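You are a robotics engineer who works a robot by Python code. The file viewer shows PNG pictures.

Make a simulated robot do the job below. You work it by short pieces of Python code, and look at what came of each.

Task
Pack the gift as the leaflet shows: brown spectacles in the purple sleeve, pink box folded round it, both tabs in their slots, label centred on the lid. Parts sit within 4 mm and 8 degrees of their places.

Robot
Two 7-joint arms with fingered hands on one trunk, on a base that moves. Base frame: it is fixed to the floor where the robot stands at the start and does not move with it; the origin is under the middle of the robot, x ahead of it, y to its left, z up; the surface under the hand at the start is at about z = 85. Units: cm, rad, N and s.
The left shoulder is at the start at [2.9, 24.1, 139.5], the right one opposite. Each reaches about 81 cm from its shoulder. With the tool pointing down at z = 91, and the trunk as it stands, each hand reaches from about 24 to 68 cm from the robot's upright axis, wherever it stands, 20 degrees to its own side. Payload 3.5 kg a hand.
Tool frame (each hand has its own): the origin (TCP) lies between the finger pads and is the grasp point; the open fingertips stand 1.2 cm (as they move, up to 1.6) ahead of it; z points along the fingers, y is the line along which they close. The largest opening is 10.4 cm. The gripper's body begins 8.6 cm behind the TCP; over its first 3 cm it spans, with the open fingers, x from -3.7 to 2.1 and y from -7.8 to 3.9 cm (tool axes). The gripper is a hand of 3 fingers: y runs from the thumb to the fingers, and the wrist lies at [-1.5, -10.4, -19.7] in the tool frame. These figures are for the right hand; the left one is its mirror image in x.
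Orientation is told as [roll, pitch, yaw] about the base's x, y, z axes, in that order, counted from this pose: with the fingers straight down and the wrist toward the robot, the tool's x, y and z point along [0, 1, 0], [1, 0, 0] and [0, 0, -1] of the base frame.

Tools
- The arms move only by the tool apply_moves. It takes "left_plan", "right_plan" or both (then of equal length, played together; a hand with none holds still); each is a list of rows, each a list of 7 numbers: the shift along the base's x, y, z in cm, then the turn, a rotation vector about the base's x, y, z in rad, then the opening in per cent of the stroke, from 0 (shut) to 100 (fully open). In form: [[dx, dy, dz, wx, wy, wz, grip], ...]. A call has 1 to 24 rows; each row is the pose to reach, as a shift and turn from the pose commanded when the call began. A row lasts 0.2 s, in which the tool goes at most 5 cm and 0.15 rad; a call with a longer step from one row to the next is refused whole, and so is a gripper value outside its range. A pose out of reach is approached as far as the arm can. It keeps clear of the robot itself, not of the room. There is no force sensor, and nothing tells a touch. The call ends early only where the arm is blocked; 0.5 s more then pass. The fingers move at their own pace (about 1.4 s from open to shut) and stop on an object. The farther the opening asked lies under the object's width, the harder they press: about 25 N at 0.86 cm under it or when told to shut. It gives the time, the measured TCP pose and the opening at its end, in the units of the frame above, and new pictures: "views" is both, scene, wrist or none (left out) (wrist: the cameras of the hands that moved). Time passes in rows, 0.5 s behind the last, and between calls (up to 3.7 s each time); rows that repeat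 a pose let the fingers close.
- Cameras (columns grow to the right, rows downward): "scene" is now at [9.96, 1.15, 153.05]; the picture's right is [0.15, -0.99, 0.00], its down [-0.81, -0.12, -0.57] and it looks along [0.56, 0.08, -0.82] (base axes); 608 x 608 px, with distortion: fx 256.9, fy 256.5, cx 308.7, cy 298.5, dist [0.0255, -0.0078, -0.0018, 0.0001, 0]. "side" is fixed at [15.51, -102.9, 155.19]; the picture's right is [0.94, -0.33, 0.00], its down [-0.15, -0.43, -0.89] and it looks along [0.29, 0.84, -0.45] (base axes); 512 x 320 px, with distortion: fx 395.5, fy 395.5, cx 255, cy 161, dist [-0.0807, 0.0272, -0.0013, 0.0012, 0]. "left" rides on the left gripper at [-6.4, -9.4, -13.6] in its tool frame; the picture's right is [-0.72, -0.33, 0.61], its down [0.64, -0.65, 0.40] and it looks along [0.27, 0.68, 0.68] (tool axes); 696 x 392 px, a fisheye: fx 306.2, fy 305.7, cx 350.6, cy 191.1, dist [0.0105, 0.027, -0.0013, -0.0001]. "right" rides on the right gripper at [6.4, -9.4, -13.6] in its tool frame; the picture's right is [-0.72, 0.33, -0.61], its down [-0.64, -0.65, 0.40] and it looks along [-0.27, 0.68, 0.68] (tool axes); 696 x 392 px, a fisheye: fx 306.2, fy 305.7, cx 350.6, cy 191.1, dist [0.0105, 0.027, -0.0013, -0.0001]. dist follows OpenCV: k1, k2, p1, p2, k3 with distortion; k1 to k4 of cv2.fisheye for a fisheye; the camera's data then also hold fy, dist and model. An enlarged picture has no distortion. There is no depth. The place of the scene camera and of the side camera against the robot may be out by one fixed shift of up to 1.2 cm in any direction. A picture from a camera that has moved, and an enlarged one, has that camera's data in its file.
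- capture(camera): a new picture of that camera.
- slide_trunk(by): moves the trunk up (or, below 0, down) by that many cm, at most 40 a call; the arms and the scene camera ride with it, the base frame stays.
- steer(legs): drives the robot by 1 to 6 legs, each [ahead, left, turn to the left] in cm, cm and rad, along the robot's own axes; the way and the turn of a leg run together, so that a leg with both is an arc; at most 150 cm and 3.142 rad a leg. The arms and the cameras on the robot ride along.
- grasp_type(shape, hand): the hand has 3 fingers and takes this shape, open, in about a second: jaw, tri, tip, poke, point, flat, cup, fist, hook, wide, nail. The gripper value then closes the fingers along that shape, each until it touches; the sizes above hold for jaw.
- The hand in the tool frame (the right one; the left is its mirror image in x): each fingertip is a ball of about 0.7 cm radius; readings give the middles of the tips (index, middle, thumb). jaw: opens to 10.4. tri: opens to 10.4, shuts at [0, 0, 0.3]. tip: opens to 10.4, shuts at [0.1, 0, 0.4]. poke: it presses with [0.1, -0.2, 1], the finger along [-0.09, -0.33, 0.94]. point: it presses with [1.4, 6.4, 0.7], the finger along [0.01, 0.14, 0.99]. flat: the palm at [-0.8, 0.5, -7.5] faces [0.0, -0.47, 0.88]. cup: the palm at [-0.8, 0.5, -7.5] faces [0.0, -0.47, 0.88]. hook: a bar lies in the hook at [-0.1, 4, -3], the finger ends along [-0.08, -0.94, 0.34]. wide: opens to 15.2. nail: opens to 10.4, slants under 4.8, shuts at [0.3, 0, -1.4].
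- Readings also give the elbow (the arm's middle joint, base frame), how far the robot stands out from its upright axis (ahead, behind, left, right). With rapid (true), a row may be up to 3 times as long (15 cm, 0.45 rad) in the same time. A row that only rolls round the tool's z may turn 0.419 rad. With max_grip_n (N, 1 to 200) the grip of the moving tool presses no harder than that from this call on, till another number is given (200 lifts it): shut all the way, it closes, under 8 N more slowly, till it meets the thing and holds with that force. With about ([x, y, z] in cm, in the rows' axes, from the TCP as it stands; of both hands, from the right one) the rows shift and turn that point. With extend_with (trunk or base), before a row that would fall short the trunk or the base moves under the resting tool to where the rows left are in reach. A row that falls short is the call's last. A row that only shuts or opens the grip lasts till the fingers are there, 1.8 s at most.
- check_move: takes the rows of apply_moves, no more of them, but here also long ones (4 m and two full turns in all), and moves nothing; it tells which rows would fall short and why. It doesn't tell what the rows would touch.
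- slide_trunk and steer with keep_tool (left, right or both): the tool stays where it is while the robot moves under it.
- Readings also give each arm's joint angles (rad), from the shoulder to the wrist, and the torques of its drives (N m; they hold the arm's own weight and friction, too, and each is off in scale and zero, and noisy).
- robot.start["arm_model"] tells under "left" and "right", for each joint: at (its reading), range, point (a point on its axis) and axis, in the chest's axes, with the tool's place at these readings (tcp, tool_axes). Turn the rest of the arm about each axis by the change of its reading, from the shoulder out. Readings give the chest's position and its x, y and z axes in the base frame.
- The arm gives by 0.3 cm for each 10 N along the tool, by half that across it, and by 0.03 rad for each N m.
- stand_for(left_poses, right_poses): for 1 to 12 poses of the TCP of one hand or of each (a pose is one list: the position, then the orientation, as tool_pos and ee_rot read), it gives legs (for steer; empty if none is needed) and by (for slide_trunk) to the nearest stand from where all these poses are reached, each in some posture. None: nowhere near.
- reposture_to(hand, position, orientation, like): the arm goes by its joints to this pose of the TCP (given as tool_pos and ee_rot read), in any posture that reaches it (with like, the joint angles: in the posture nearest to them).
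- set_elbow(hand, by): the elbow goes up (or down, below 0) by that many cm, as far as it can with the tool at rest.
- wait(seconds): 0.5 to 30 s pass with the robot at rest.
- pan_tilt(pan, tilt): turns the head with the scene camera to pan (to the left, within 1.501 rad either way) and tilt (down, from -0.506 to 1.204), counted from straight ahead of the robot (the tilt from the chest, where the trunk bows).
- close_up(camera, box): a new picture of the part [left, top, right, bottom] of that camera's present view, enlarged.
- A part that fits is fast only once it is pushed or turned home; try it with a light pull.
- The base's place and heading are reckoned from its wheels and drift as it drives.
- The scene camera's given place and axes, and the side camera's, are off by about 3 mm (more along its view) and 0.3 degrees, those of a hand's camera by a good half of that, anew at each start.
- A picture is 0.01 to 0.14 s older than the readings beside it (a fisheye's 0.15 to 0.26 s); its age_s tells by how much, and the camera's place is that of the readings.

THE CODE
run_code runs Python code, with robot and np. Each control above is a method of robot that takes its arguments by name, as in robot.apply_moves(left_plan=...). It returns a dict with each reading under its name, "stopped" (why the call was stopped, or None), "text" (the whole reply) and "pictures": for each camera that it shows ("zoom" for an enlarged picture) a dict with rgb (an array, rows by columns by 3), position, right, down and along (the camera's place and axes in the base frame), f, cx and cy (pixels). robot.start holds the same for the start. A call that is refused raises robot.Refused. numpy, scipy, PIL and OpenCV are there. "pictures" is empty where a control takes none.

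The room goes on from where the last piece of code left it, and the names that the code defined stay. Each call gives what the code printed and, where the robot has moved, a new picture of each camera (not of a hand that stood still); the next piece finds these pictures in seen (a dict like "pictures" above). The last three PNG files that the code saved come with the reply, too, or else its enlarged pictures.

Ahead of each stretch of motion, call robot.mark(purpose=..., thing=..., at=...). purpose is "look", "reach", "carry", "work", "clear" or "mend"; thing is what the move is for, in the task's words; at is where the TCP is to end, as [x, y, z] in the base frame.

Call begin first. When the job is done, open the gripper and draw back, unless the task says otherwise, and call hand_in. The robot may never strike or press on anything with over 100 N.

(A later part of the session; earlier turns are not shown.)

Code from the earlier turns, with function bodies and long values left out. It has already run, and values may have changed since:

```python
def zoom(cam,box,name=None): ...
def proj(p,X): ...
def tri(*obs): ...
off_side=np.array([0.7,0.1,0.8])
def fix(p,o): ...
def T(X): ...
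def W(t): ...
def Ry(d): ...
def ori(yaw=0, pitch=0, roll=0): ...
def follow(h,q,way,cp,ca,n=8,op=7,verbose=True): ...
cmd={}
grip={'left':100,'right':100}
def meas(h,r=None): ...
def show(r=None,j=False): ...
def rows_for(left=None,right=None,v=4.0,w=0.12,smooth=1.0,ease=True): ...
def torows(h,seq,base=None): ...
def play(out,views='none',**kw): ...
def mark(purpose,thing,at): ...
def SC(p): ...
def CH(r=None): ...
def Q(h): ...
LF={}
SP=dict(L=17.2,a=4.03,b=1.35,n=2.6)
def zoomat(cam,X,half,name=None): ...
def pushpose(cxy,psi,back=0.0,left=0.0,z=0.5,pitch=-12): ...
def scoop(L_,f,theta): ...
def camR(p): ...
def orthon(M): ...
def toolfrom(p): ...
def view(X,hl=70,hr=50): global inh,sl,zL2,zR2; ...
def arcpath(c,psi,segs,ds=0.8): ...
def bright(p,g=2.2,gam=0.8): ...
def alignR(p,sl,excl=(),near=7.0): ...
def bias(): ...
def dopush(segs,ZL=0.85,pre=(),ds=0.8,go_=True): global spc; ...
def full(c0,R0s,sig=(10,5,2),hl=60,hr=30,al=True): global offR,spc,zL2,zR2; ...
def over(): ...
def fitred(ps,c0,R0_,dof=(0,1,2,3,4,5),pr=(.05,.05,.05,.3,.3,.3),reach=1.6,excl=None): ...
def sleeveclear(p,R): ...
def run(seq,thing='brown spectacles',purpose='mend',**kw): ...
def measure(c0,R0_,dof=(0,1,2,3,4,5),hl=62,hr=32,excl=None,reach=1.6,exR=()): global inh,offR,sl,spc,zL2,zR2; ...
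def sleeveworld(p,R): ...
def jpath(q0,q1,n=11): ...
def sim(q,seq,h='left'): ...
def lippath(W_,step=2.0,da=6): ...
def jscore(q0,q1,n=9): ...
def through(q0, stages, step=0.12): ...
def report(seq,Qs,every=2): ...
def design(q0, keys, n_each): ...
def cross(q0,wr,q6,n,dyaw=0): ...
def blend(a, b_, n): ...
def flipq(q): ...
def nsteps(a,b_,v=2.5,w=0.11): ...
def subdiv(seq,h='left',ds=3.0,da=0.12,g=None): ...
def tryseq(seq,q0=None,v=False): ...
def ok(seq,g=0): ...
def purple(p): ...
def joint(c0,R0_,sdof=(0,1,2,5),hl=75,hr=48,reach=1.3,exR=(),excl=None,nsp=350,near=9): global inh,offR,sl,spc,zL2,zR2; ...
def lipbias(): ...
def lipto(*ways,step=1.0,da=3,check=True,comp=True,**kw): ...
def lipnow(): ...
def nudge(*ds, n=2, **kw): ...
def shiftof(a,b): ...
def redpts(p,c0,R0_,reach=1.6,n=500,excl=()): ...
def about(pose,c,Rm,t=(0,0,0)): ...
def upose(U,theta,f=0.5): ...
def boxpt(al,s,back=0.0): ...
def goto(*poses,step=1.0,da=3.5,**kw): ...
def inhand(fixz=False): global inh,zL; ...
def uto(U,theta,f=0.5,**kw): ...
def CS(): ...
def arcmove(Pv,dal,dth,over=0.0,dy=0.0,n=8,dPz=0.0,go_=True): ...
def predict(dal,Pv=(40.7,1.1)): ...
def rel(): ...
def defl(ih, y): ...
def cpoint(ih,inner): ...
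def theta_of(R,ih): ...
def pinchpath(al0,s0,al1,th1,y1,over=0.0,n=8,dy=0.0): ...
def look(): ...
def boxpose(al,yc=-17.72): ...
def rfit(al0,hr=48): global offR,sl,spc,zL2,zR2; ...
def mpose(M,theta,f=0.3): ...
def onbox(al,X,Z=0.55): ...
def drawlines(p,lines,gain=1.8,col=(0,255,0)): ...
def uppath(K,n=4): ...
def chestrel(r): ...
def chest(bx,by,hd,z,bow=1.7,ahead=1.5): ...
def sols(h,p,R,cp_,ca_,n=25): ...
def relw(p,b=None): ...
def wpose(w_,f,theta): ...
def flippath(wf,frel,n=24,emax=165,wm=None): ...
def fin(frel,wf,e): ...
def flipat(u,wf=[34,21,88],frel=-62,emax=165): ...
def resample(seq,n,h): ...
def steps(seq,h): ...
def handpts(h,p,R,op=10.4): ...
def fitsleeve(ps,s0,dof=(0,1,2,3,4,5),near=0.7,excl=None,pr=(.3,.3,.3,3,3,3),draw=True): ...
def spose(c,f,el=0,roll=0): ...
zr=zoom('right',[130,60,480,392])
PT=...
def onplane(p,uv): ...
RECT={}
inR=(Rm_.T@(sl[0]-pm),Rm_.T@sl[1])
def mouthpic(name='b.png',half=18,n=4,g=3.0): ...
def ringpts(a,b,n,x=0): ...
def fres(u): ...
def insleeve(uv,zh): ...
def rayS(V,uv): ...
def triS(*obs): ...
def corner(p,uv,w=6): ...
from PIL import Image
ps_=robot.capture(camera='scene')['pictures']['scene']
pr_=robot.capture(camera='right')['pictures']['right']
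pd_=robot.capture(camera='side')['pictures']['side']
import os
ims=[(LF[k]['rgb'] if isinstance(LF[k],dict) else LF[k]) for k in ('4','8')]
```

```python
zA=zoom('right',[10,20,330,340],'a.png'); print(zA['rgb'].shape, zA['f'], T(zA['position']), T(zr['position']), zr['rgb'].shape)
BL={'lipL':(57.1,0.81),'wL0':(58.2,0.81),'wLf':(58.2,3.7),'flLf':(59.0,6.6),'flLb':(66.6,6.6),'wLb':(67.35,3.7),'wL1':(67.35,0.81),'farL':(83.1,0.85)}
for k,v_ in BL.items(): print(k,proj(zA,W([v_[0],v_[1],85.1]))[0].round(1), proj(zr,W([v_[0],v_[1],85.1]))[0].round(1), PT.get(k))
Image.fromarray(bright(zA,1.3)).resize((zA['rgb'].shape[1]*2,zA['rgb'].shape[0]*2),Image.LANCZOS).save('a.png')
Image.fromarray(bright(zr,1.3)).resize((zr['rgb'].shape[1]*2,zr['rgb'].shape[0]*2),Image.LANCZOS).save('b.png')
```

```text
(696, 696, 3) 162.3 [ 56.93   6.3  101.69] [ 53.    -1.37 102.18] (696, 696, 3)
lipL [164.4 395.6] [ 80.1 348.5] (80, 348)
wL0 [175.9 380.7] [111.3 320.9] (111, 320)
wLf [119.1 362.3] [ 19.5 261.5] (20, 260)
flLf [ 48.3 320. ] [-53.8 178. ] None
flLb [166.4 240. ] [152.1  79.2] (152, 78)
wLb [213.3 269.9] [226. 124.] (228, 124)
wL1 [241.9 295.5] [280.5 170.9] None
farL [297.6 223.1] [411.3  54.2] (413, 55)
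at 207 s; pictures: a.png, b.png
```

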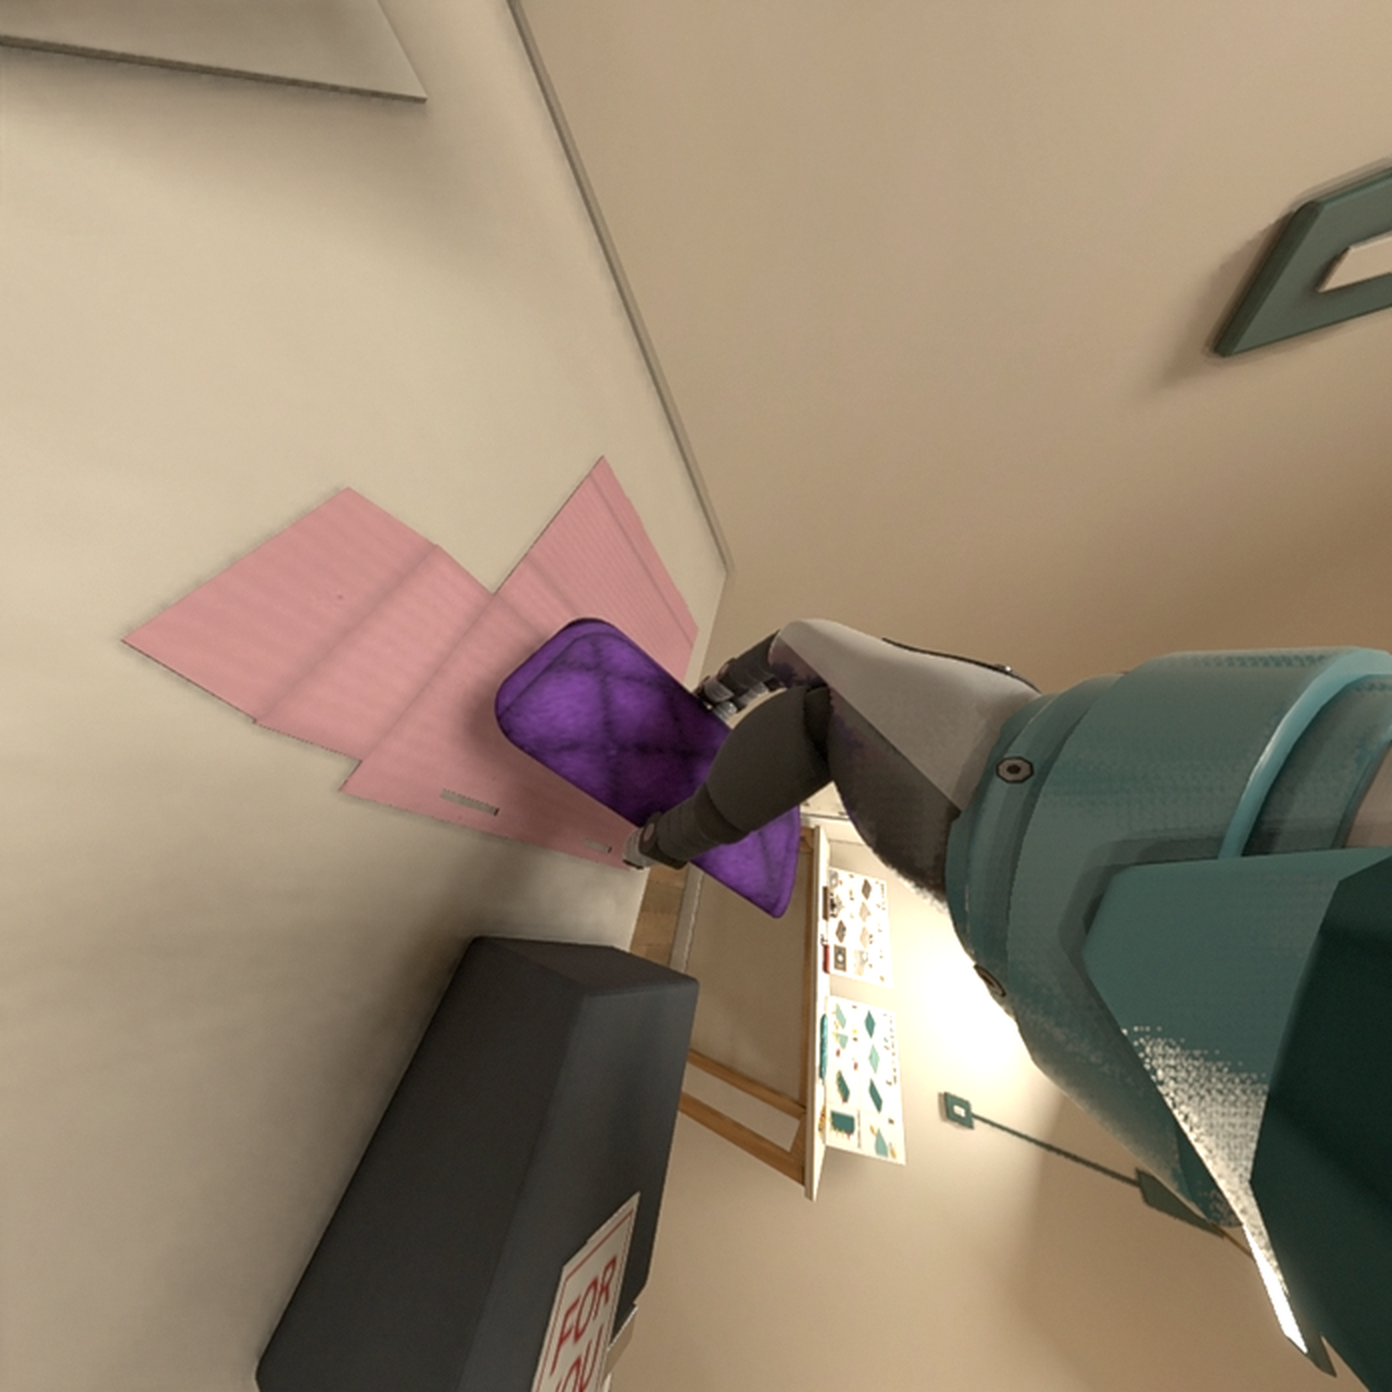

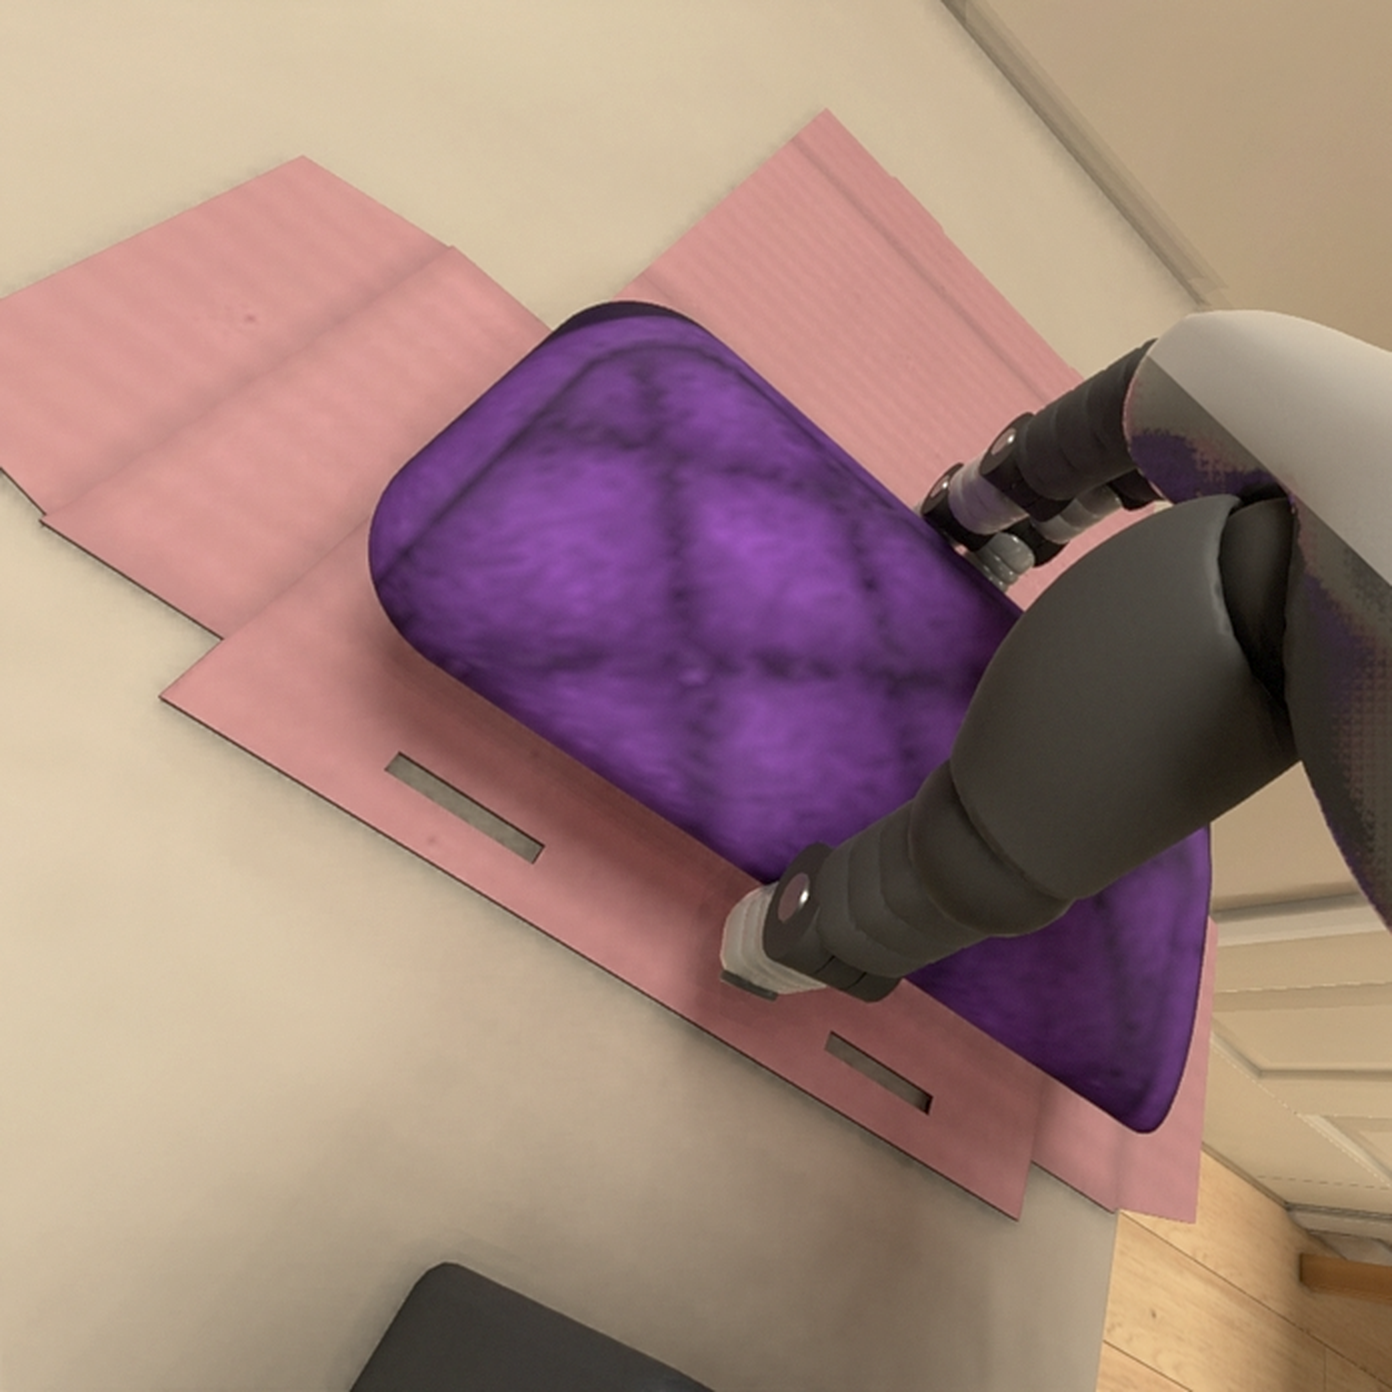

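```python
PA={'lipL':(169.5,395),'wL0':(180.5,380.5),'wLf':(126.5,361),'flLb':(174,243.5),'wLb':(219,272),'farL':(301.5,228),'s1a':(219.5,398.5),'s1c':(249.5,403),'s1d':(247.5,408)}
PB={'lipL':(80,348),'wL0':(111,319.5),'wLf':(19.5,260.5),'flLb':(151.5,77.5),'wLb':(227,123),'farL':(413,54.5),'s1a':(192.5,384.5),'s1c':(272,423.5),'s1d':(267,431.5)}
for k in PA:
    X,e=tri((zA,PA[k]),(zr,PB[k])); print(k,T(X),e.round(2))
```

```text
lipL [57.12  0.74 85.42] [0.1 0.1]
wL0 [58.2   0.76 85.48] [0.09 0.09]
wLf [58.26  3.6  85.35] [0.12 0.12]
flLb [66.21  6.3  85.84] [0.13 0.13]
wLb [67.02  3.5  85.75] [0.12 0.12]
farL [81.12  0.59 86.41] [0.1 0.1]
s1a [57.84 -2.32 85.61] [0.07 0.07]
s1c [58.22 -5.23 85.46] [0.1 0.1]
s1d [57.79 -5.16 85.7 ] [0.03 0.03]
at 207 s; pictures: none, as the robot has not moved
```

```python
ZB=85.3; CEN=np.array([62.78,-8.70])
def lipat(zl,el,f=-89.8,dy=0):
    zc=zl+9.1*np.sin(np.radians(-el))+1.125*np.cos(np.radians(el))
    return spose([CEN[0],CEN[1]+dy,zc],f,el)
way=[spose([62.75,-8.7,89.6],-95,14)+(0,),lipat(86.2,0)+(0,),lipat(85.65,-9)+(0,),lipat(85.55,-19)+(0,)]
cp,ca=CH(); follow('right',Q('right'),[w[:2] for w in way],cp,ca,op=8.8)
out=rows_for(right=way,v=2.5,w=0.11,smooth=0.3)
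for p,R,g in out['right']:
    m=p+R@inR[0]; Rs=R@inR[1]; print((m+Rs@[0.3,0,-1.125]).round(2), np.degrees(np.arcsin(Rs[2,0])).round(1))
print(robot.check_move(right_plan=torows('right',out['right']))['text'])
```

```text
right [62.53 -8.95 89.95] [ 1.15  0.33 -0.95  1.36  0.25 -1.68  0.93] err 0.00 elb [ 36.2  -26.63 104.36] clr 2.0 ('thumb', 'disp')
   right [62.59 -9.05 87.6 ] [ 1.02  0.46 -0.84  1.48  0.37 -1.45  0.93] err 0.00 elb [ 34.26 -31.11 102.03] clr 1.4 ('ttip', 'table')
   right [62.59 -9.08 88.4 ] [ 0.96  0.51 -0.75  1.54  0.46 -1.36  0.95] err 0.00 elb [ 33.33 -33.1  101.44] clr 1.5 ('ttip', 'table')
   right [62.59 -9.11 89.72] [ 0.9   0.57 -0.66  1.59  0.57 -1.25  0.96] err 0.00 elb [ 32.24 -35.02 100.91] clr 1.9 ('thumb', 'disp')
[ 60.53 -16.67  96.13] 28.3
[ 60.85 -16.99  94.86] 24.9
[ 61.33 -17.38  93.03] 20.1
[ 61.82 -17.67  91.19] 15.2
[ 62.2  -17.81  89.39] 9.9
[ 62.54 -17.83  87.63] 4.4
[ 62.79 -17.75  86.21] -1.1
[ 62.81 -17.57  85.78] -7.0
[ 62.81 -17.29  85.61] -12.8
[ 62.81 -17.05  85.57] -16.9
[ 62.81 -16.91  85.56] -19.0
every row is in reach
right fingertips at the last pose, as now bent (base frame): [[65.1, -18.8, 89.4], [64.6, -20.4, 89.0], [55.5, -17.8, 89.4]]
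at 207 s; pictures: scene, side
```

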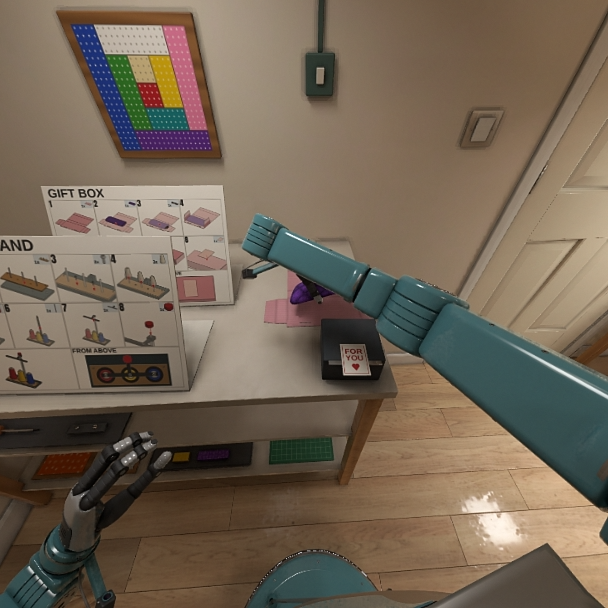

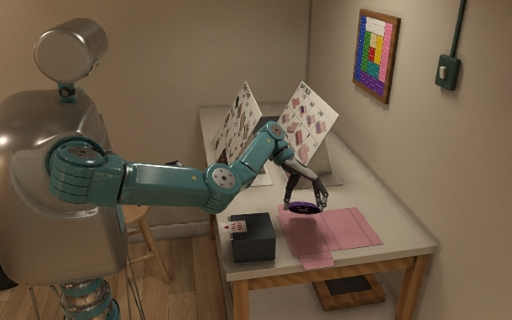

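```python
mark('work','brown spectacles (slide them back toward the mouth of the purple sleeve)',way[-1][0])
r=play(out); show(j=True)
z=zoomat('side',[62.8,-17,86],22,'a.png') if False else None
p0=fix(robot.capture(camera='side')['pictures']['side'],off_side); u=proj(p0,W([62.8,-17,86.5]))[0]
z=zoom('side',[int(u[0]-40),int(u[1]-25),int(u[0]+40),int(u[1]+25)]); Image.fromarray(bright(z,1.8)).resize((1024,640),Image.LANCZOS).save('a.png')
zr_=zoom('right',[130,60,480,392]); Image.fromarray(bright(zr_,1.3)).save('b.png')
```

```text
t 209.6 stopped None base [-3.4  -4.38] 14.4 chest z 118.75
  left [28.47 20.33 89.52] [ 52.43  87.09 -96.54] w 4.37 err [0.1  0.02 0.02] 0.001 elb [-5.01 42.   96.65]
     q [ 0.18  0.85 -0.91  1.56 -2.75 -1.3  -2.83] tq [ 4.33  5.54  3.44  3.37  0.22 -0.65  0.04] tips [[-0.58, 2.86, 0.32], [1.12, 2.9, 0.37], [0.05, -2.91, 0.2]]
  right [62.51 -9.04 89.78] [-1.14  0.06 18.33] w 8.75 err [-0.07  0.07  0.06] 0.003 elb [ 32.17 -34.93 100.42]
     q [ 0.89  0.56 -0.65  1.6   0.56 -1.26  0.96] tq [11.92  3.13  5.06  3.8  -0.26  0.7   0.04] tips [[0.67, 4.66, 0.62], [-1.18, 4.46, 0.37], [-0.02, -4.96, 0.32]]
at 210 s; pictures: scene, right, side, a.png, b.png
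```

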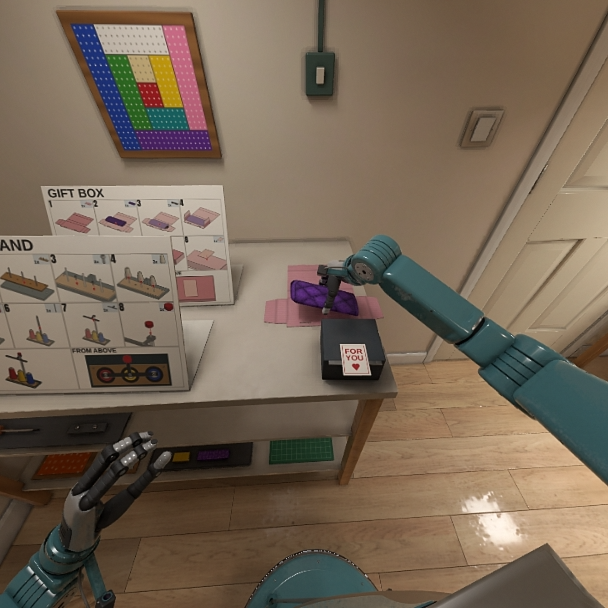

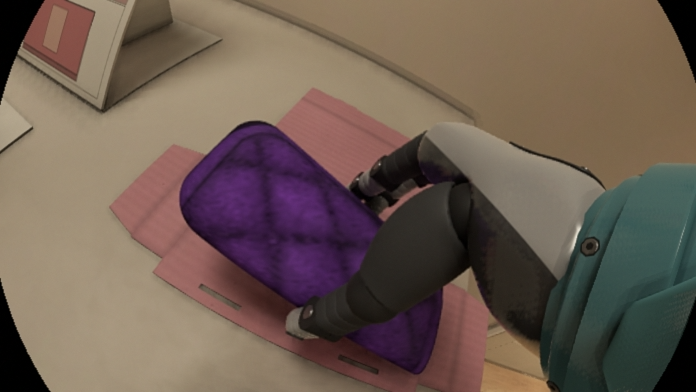

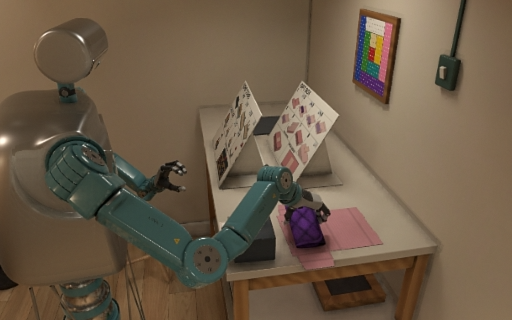

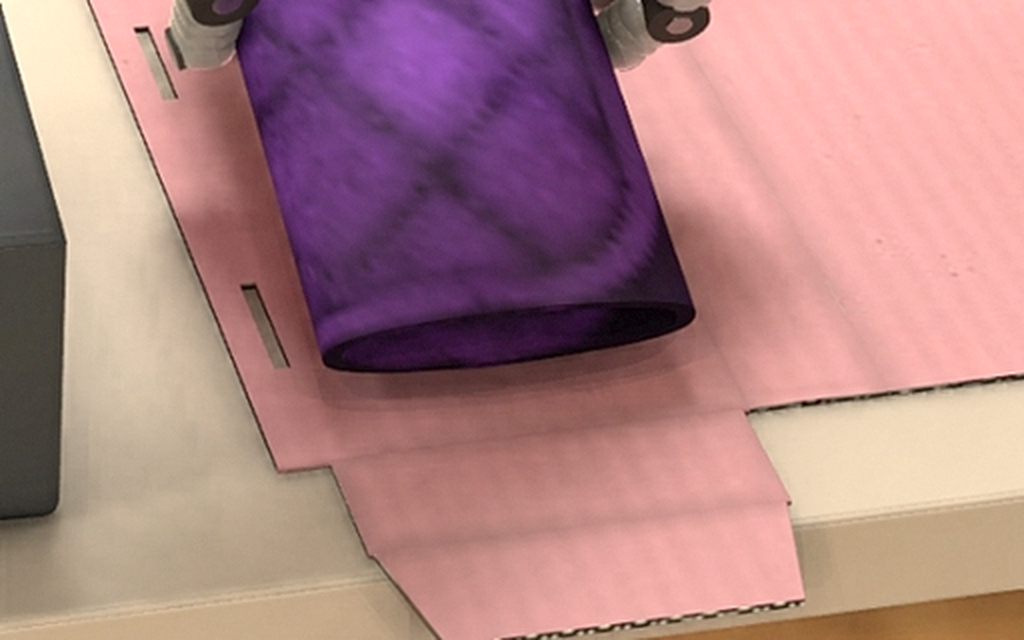

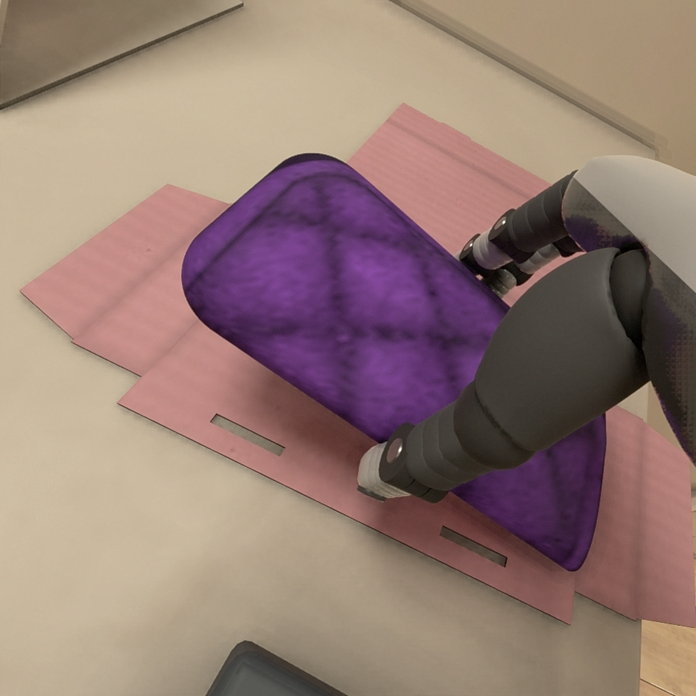

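```python
zm_=mouthpic('a.png',half=16,n=4,g=3.5)
ps_=SC(robot.capture(camera='scene')['pictures']['scene']); u=proj(ps_,W([62.8,-8.7,86.5]))[0]
zs_=SC(zoom('scene',[int(u[0]-62),int(u[1]-62),int(u[0]+62),int(u[1]+62)])); Image.fromarray(bright(zs_,1.5)).resize((1216,1216),Image.LANCZOS).save('b.png')
p0=fix(robot.capture(camera='side')['pictures']['side'],off_side); u=proj(p0,W([62.8,-17,86.5]))[0]
zd_=fix(zoom('side',[int(u[0]-40),int(u[1]-25),int(u[0]+40),int(u[1]+25)]),off_side)
for k,v_ in {'lipR':(57.1,-18.2),'wR0':(58.2,-18.2),'wR1':(67.35,-18.2),'wRb':(67.35,-21.2),'wRf':(58.2,-21.2)}.items(): print(k,2*proj(zd_,W([v_[0],v_[1],85.3]))[0])
pm,Rm_=meas('right'); m=pm+Rm_@inR[0]; Rs=Rm_@inR[1]
for o in ([0,4.23,0],[0,-4.23,0],[0,0,-1.15],[0,0,1.15]): print(o,m+Rs@o,2*proj(zd_,W(m+Rs@o))[0])
print(2*(proj(zd_,W([62,-17,86.3]))-proj(zd_,W([62,-17,85.3]))), 2*(proj(zd_,W([62,-18,85.3]))-proj(zd_,W([62,-17,85.3]))),2*(proj(zd_,W([63,-17,85.3]))-proj(zd_,W([62,-17,85.3]))))
```

```text
lipR [273.28 428.59]
wR0 [322.56 422.56]
wR1 [726.34 373.13]
wRb [774.4  463.03]
wRf [361.12 514.96]
[0, 4.23, 0] [ 66.97 -16.91  86.78] [695.36 284.25]
[0, -4.23, 0] [ 58.51 -16.93  86.76] [323.71 330.09]
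[0, 0, -1.15] [ 62.74 -16.54  85.68] [502.38 335.61]
[0, 0, 1.15] [ 62.74 -17.29  87.86] [519.16 278.01]
[[  2.81 -36.19]] [[13.68 29.37]] [[43.76 -5.3 ]]
at 210 s; pictures: a.png, b.png
```

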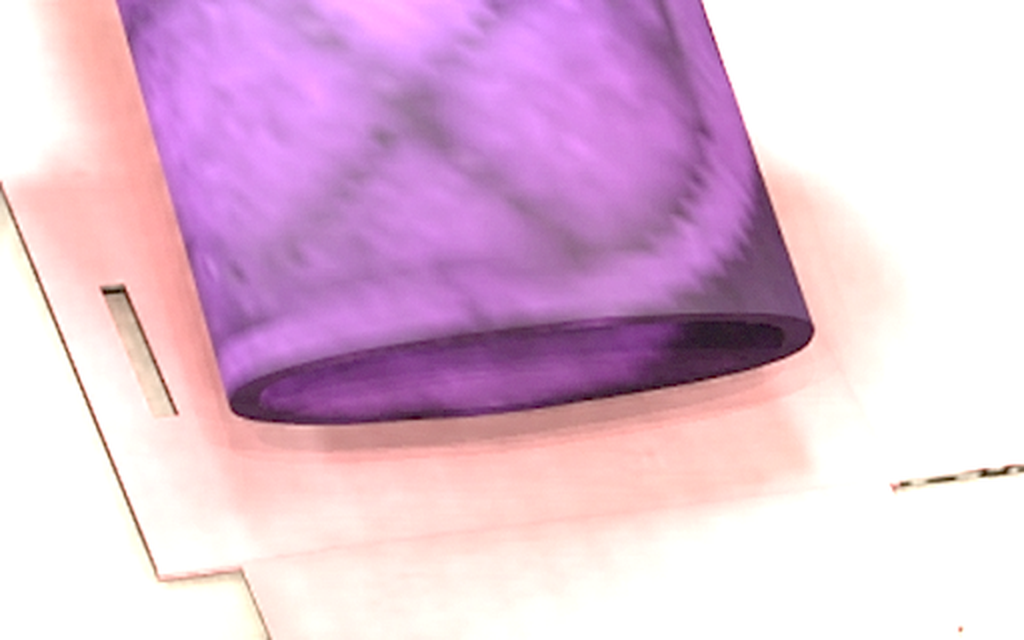

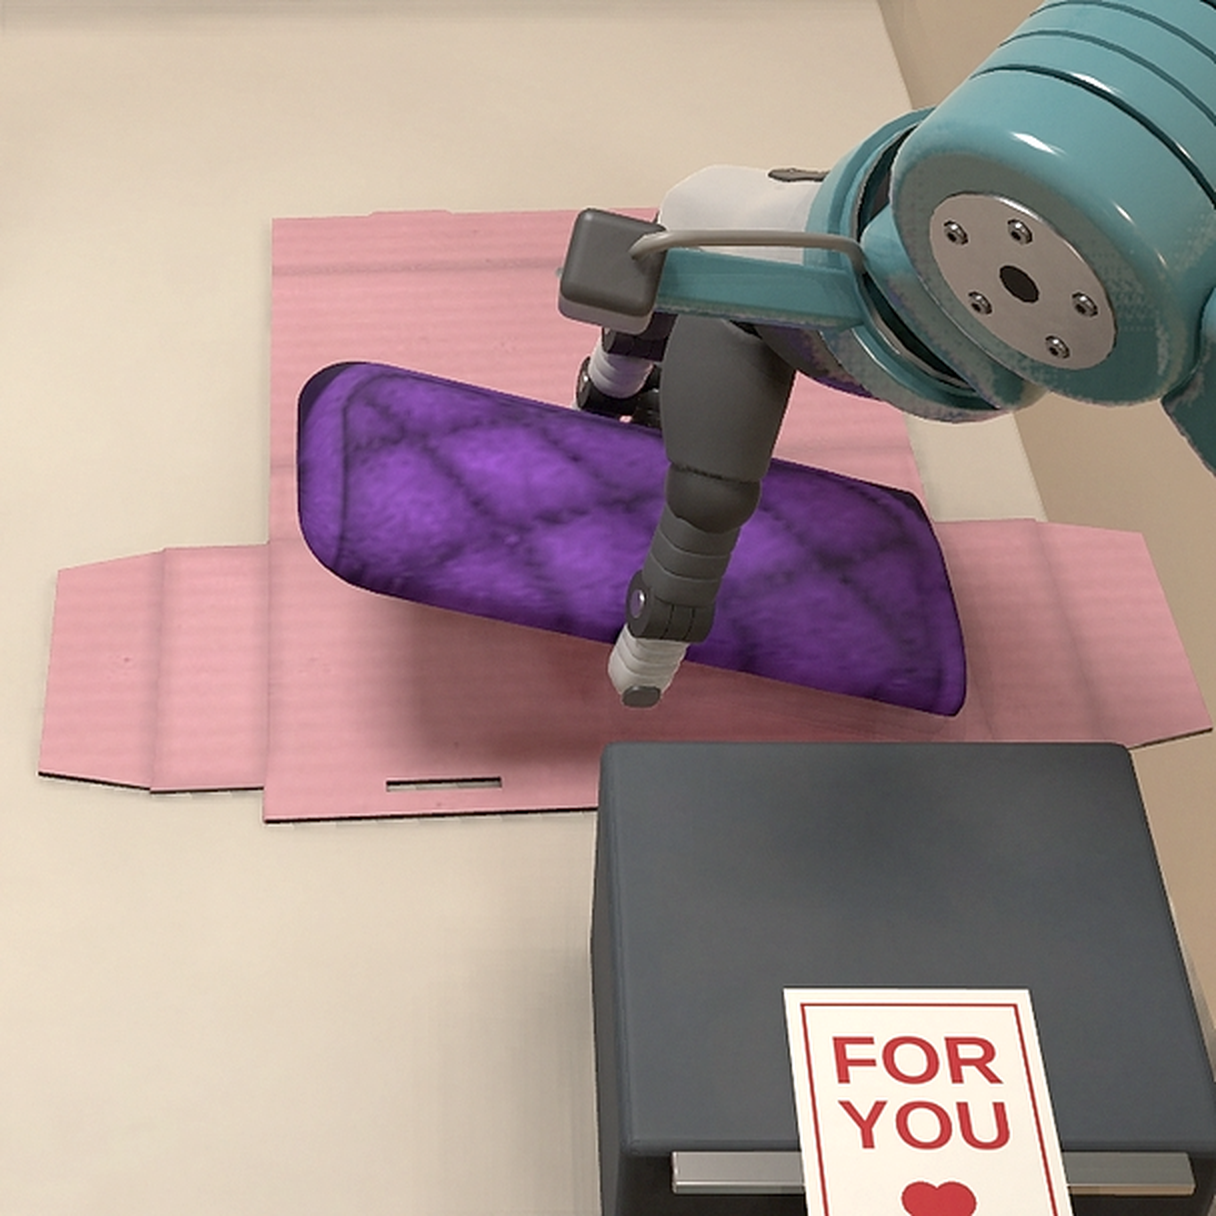

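```python
def lipat2(zl,el,ylip=-16.9,f=-89.8):
    s_,c_=np.sin(np.radians(-el)),np.cos(np.radians(el))
    return spose([CEN[0]+0.1,ylip+9.1*c_-1.125*s_,zl+9.1*s_+1.125*c_],f,el)
way=[lipat2(85.45,-27)+(0,),lipat2(85.45,-35)+(0,),lipat2(85.45,-42)+(0,)]
cp,ca=CH(); follow('right',Q('right'),[w[:2] for w in way],cp,ca,op=8.8)
out=rows_for(right=way,v=2.5,w=0.11,smooth=0.3)
for p,R,g in out['right']:
    m=p+R@inR[0]; Rs=R@inR[1]; print((m+Rs@[0.3,0,-1.125]).round(2), np.degrees(np.arcsin(Rs[2,0])).round(1))
t_=robot.check_move(right_plan=torows('right',out['right']))['text']; print(t_)
if t_.startswith('every row'):
    mark('work','brown spectacles (slide them back toward the mouth of the purple sleeve)',way[-1][0])
    r=play(out); show(j=True)
    zm_=mouthpic('a.png',half=20,n=1,g=1.8)
```

```text
right [62.69 -9.73 90.67] [ 0.84  0.61 -0.57  1.61  0.67 -1.16  0.94] err 0.00 elb [ 31.12 -36.58 100.35] clr 1.7 ('thumb', 'disp')
   right [ 62.69 -10.53  91.62] [ 0.78  0.65 -0.49  1.62  0.79 -1.06  0.92] err 0.00 elb [ 29.91 -38.1   99.94] clr 2.2 ('thumb', 'disp')
   right [ 62.69 -11.33  92.35] [ 0.72  0.68 -0.42  1.61  0.92 -0.97  0.87] err 0.00 elb [ 28.81 -39.22  99.55] clr 2.4 ('thumb', 'disp')
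[ 62.83 -16.92  85.53] -21.0
[ 62.88 -16.9   85.48] -24.9
[ 62.9  -16.89  85.45] -30.5
[ 62.9  -16.89  85.45] -36.1
[ 62.9  -16.89  85.46] -40.0
[ 62.9  -16.88  85.47] -42.0
every row is in reach
right fingertips at the last pose, as now bent (base frame): [[64.9, -20.9, 92.3], [64.4, -22.3, 91.4], [55.3, -19.9, 92.3]]
t 211.2 stopped None base [-3.4  -4.38] 14.4 chest z 118.78
  left [28.46 20.33 89.52] [ 52.49  87.09 -96.72] w 4.37 err [0.09 0.02 0.02] 0.001 elb [-5.01 42.   96.65]
     q [ 0.18  0.85 -0.91  1.56 -2.75 -1.3  -2.82] tq [ 4.31  5.61  3.5   3.52  0.22 -0.66  0.02] tips [[-0.58, 2.86, 0.32], [1.12, 2.9, 0.37], [0.05, -2.91, 0.2]]
  right [ 62.61 -11.27  92.42] [-1.08 -0.46 41.2 ] w 8.7 err [-0.07  0.05  0.07] 0.003 elb [ 28.65 -39.38  99.58]
     q [ 0.72  0.69 -0.43  1.61  0.92 -0.96  0.89] tq [10.59  4.27  5.1   3.3   0.1   0.8  -0.04] tips [[0.62, 4.57, 0.61], [-1.18, 4.46, 0.37], [-0.02, -4.96, 0.32]]
at 211 s; pictures: scene, right, side, a.png
```

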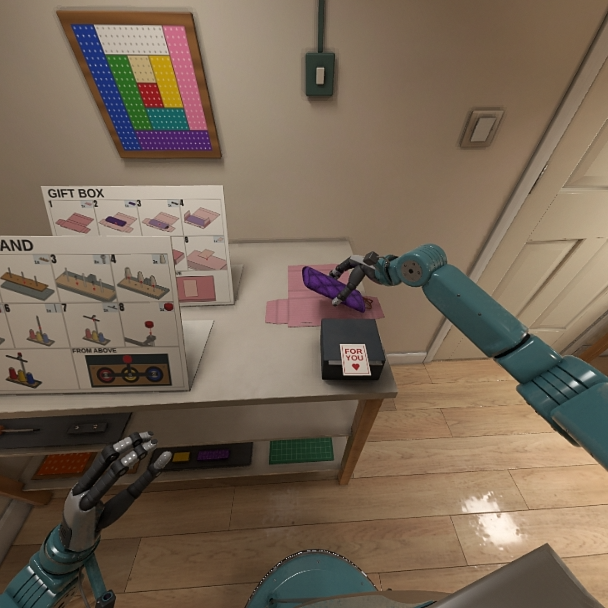

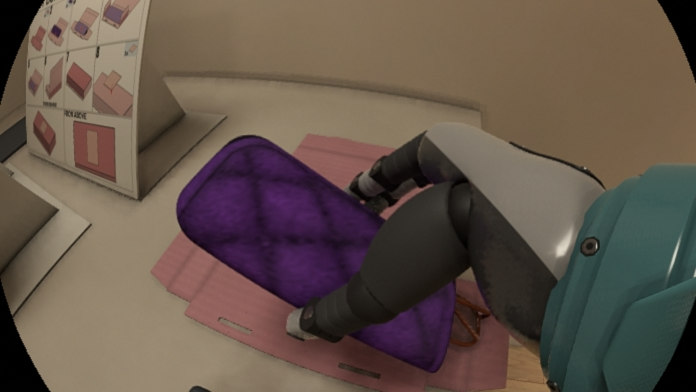

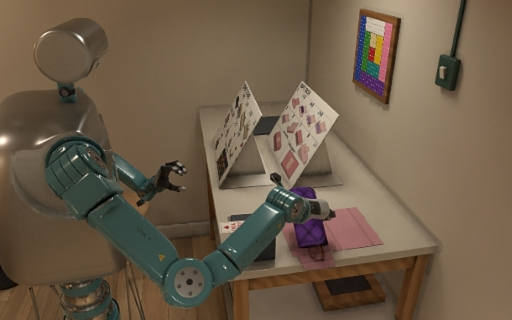

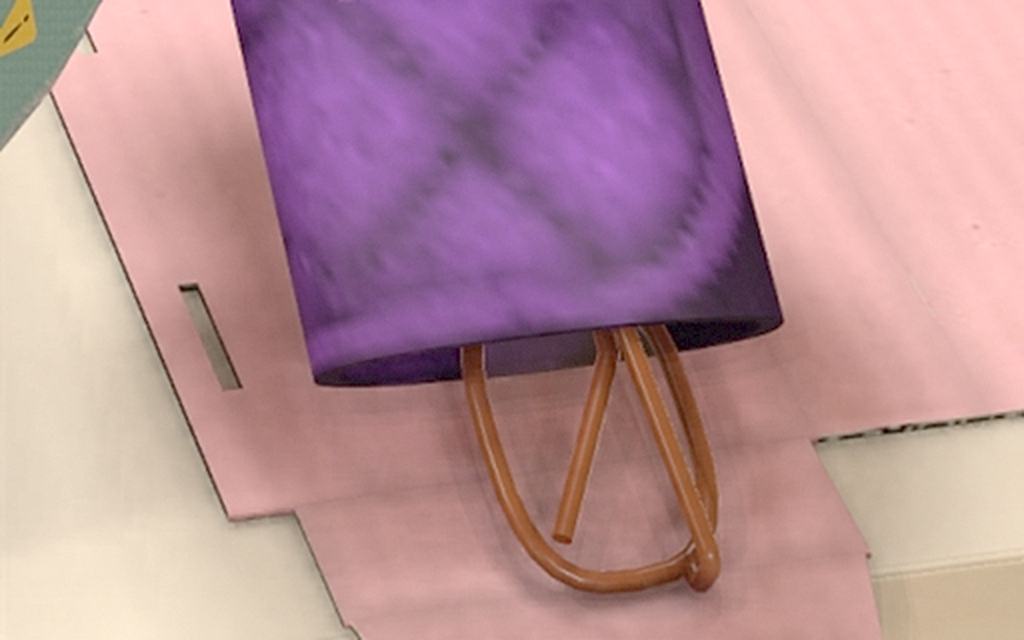

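```python
zr_=zoom('right',[130,60,520,392]); 
zs_=SC(zoom('scene',[280,235,395,350])); 
pm,Rm_=meas('right'); m=pm+Rm_@inR[0]; Rs=Rm_@inR[1]
c0=m+Rs@[-SP['L']/2,0,0]; Rs2=Rs@Ry(-10); s0=(c0+Rs2@[SP['L']/2,0,0],Rs2)
Image.fromarray(bright(zs_,1.5)).resize((1216,1216),Image.LANCZOS).save('b.png')
cur=fitsleeve([zr_,zs_],s0,near=1.0,excl=[[(330,290,600,480),(430,200,696,420)],[]])
print(zr_['rgb'].shape)
Image.fromarray(bright(zr_,1.4)).resize((1392,1392),Image.LANCZOS).save('c.png')
```

```text
sleeve centre [ 62.69 -11.11  92.35] mouth [ 62.68 -18.52  87.65] yaw -90.0 elev -32.3 roll -1.9 res 0.69 mm [134, 150]
(696, 696, 3)
at 211 s; pictures: b.png, a.png, c.png
```

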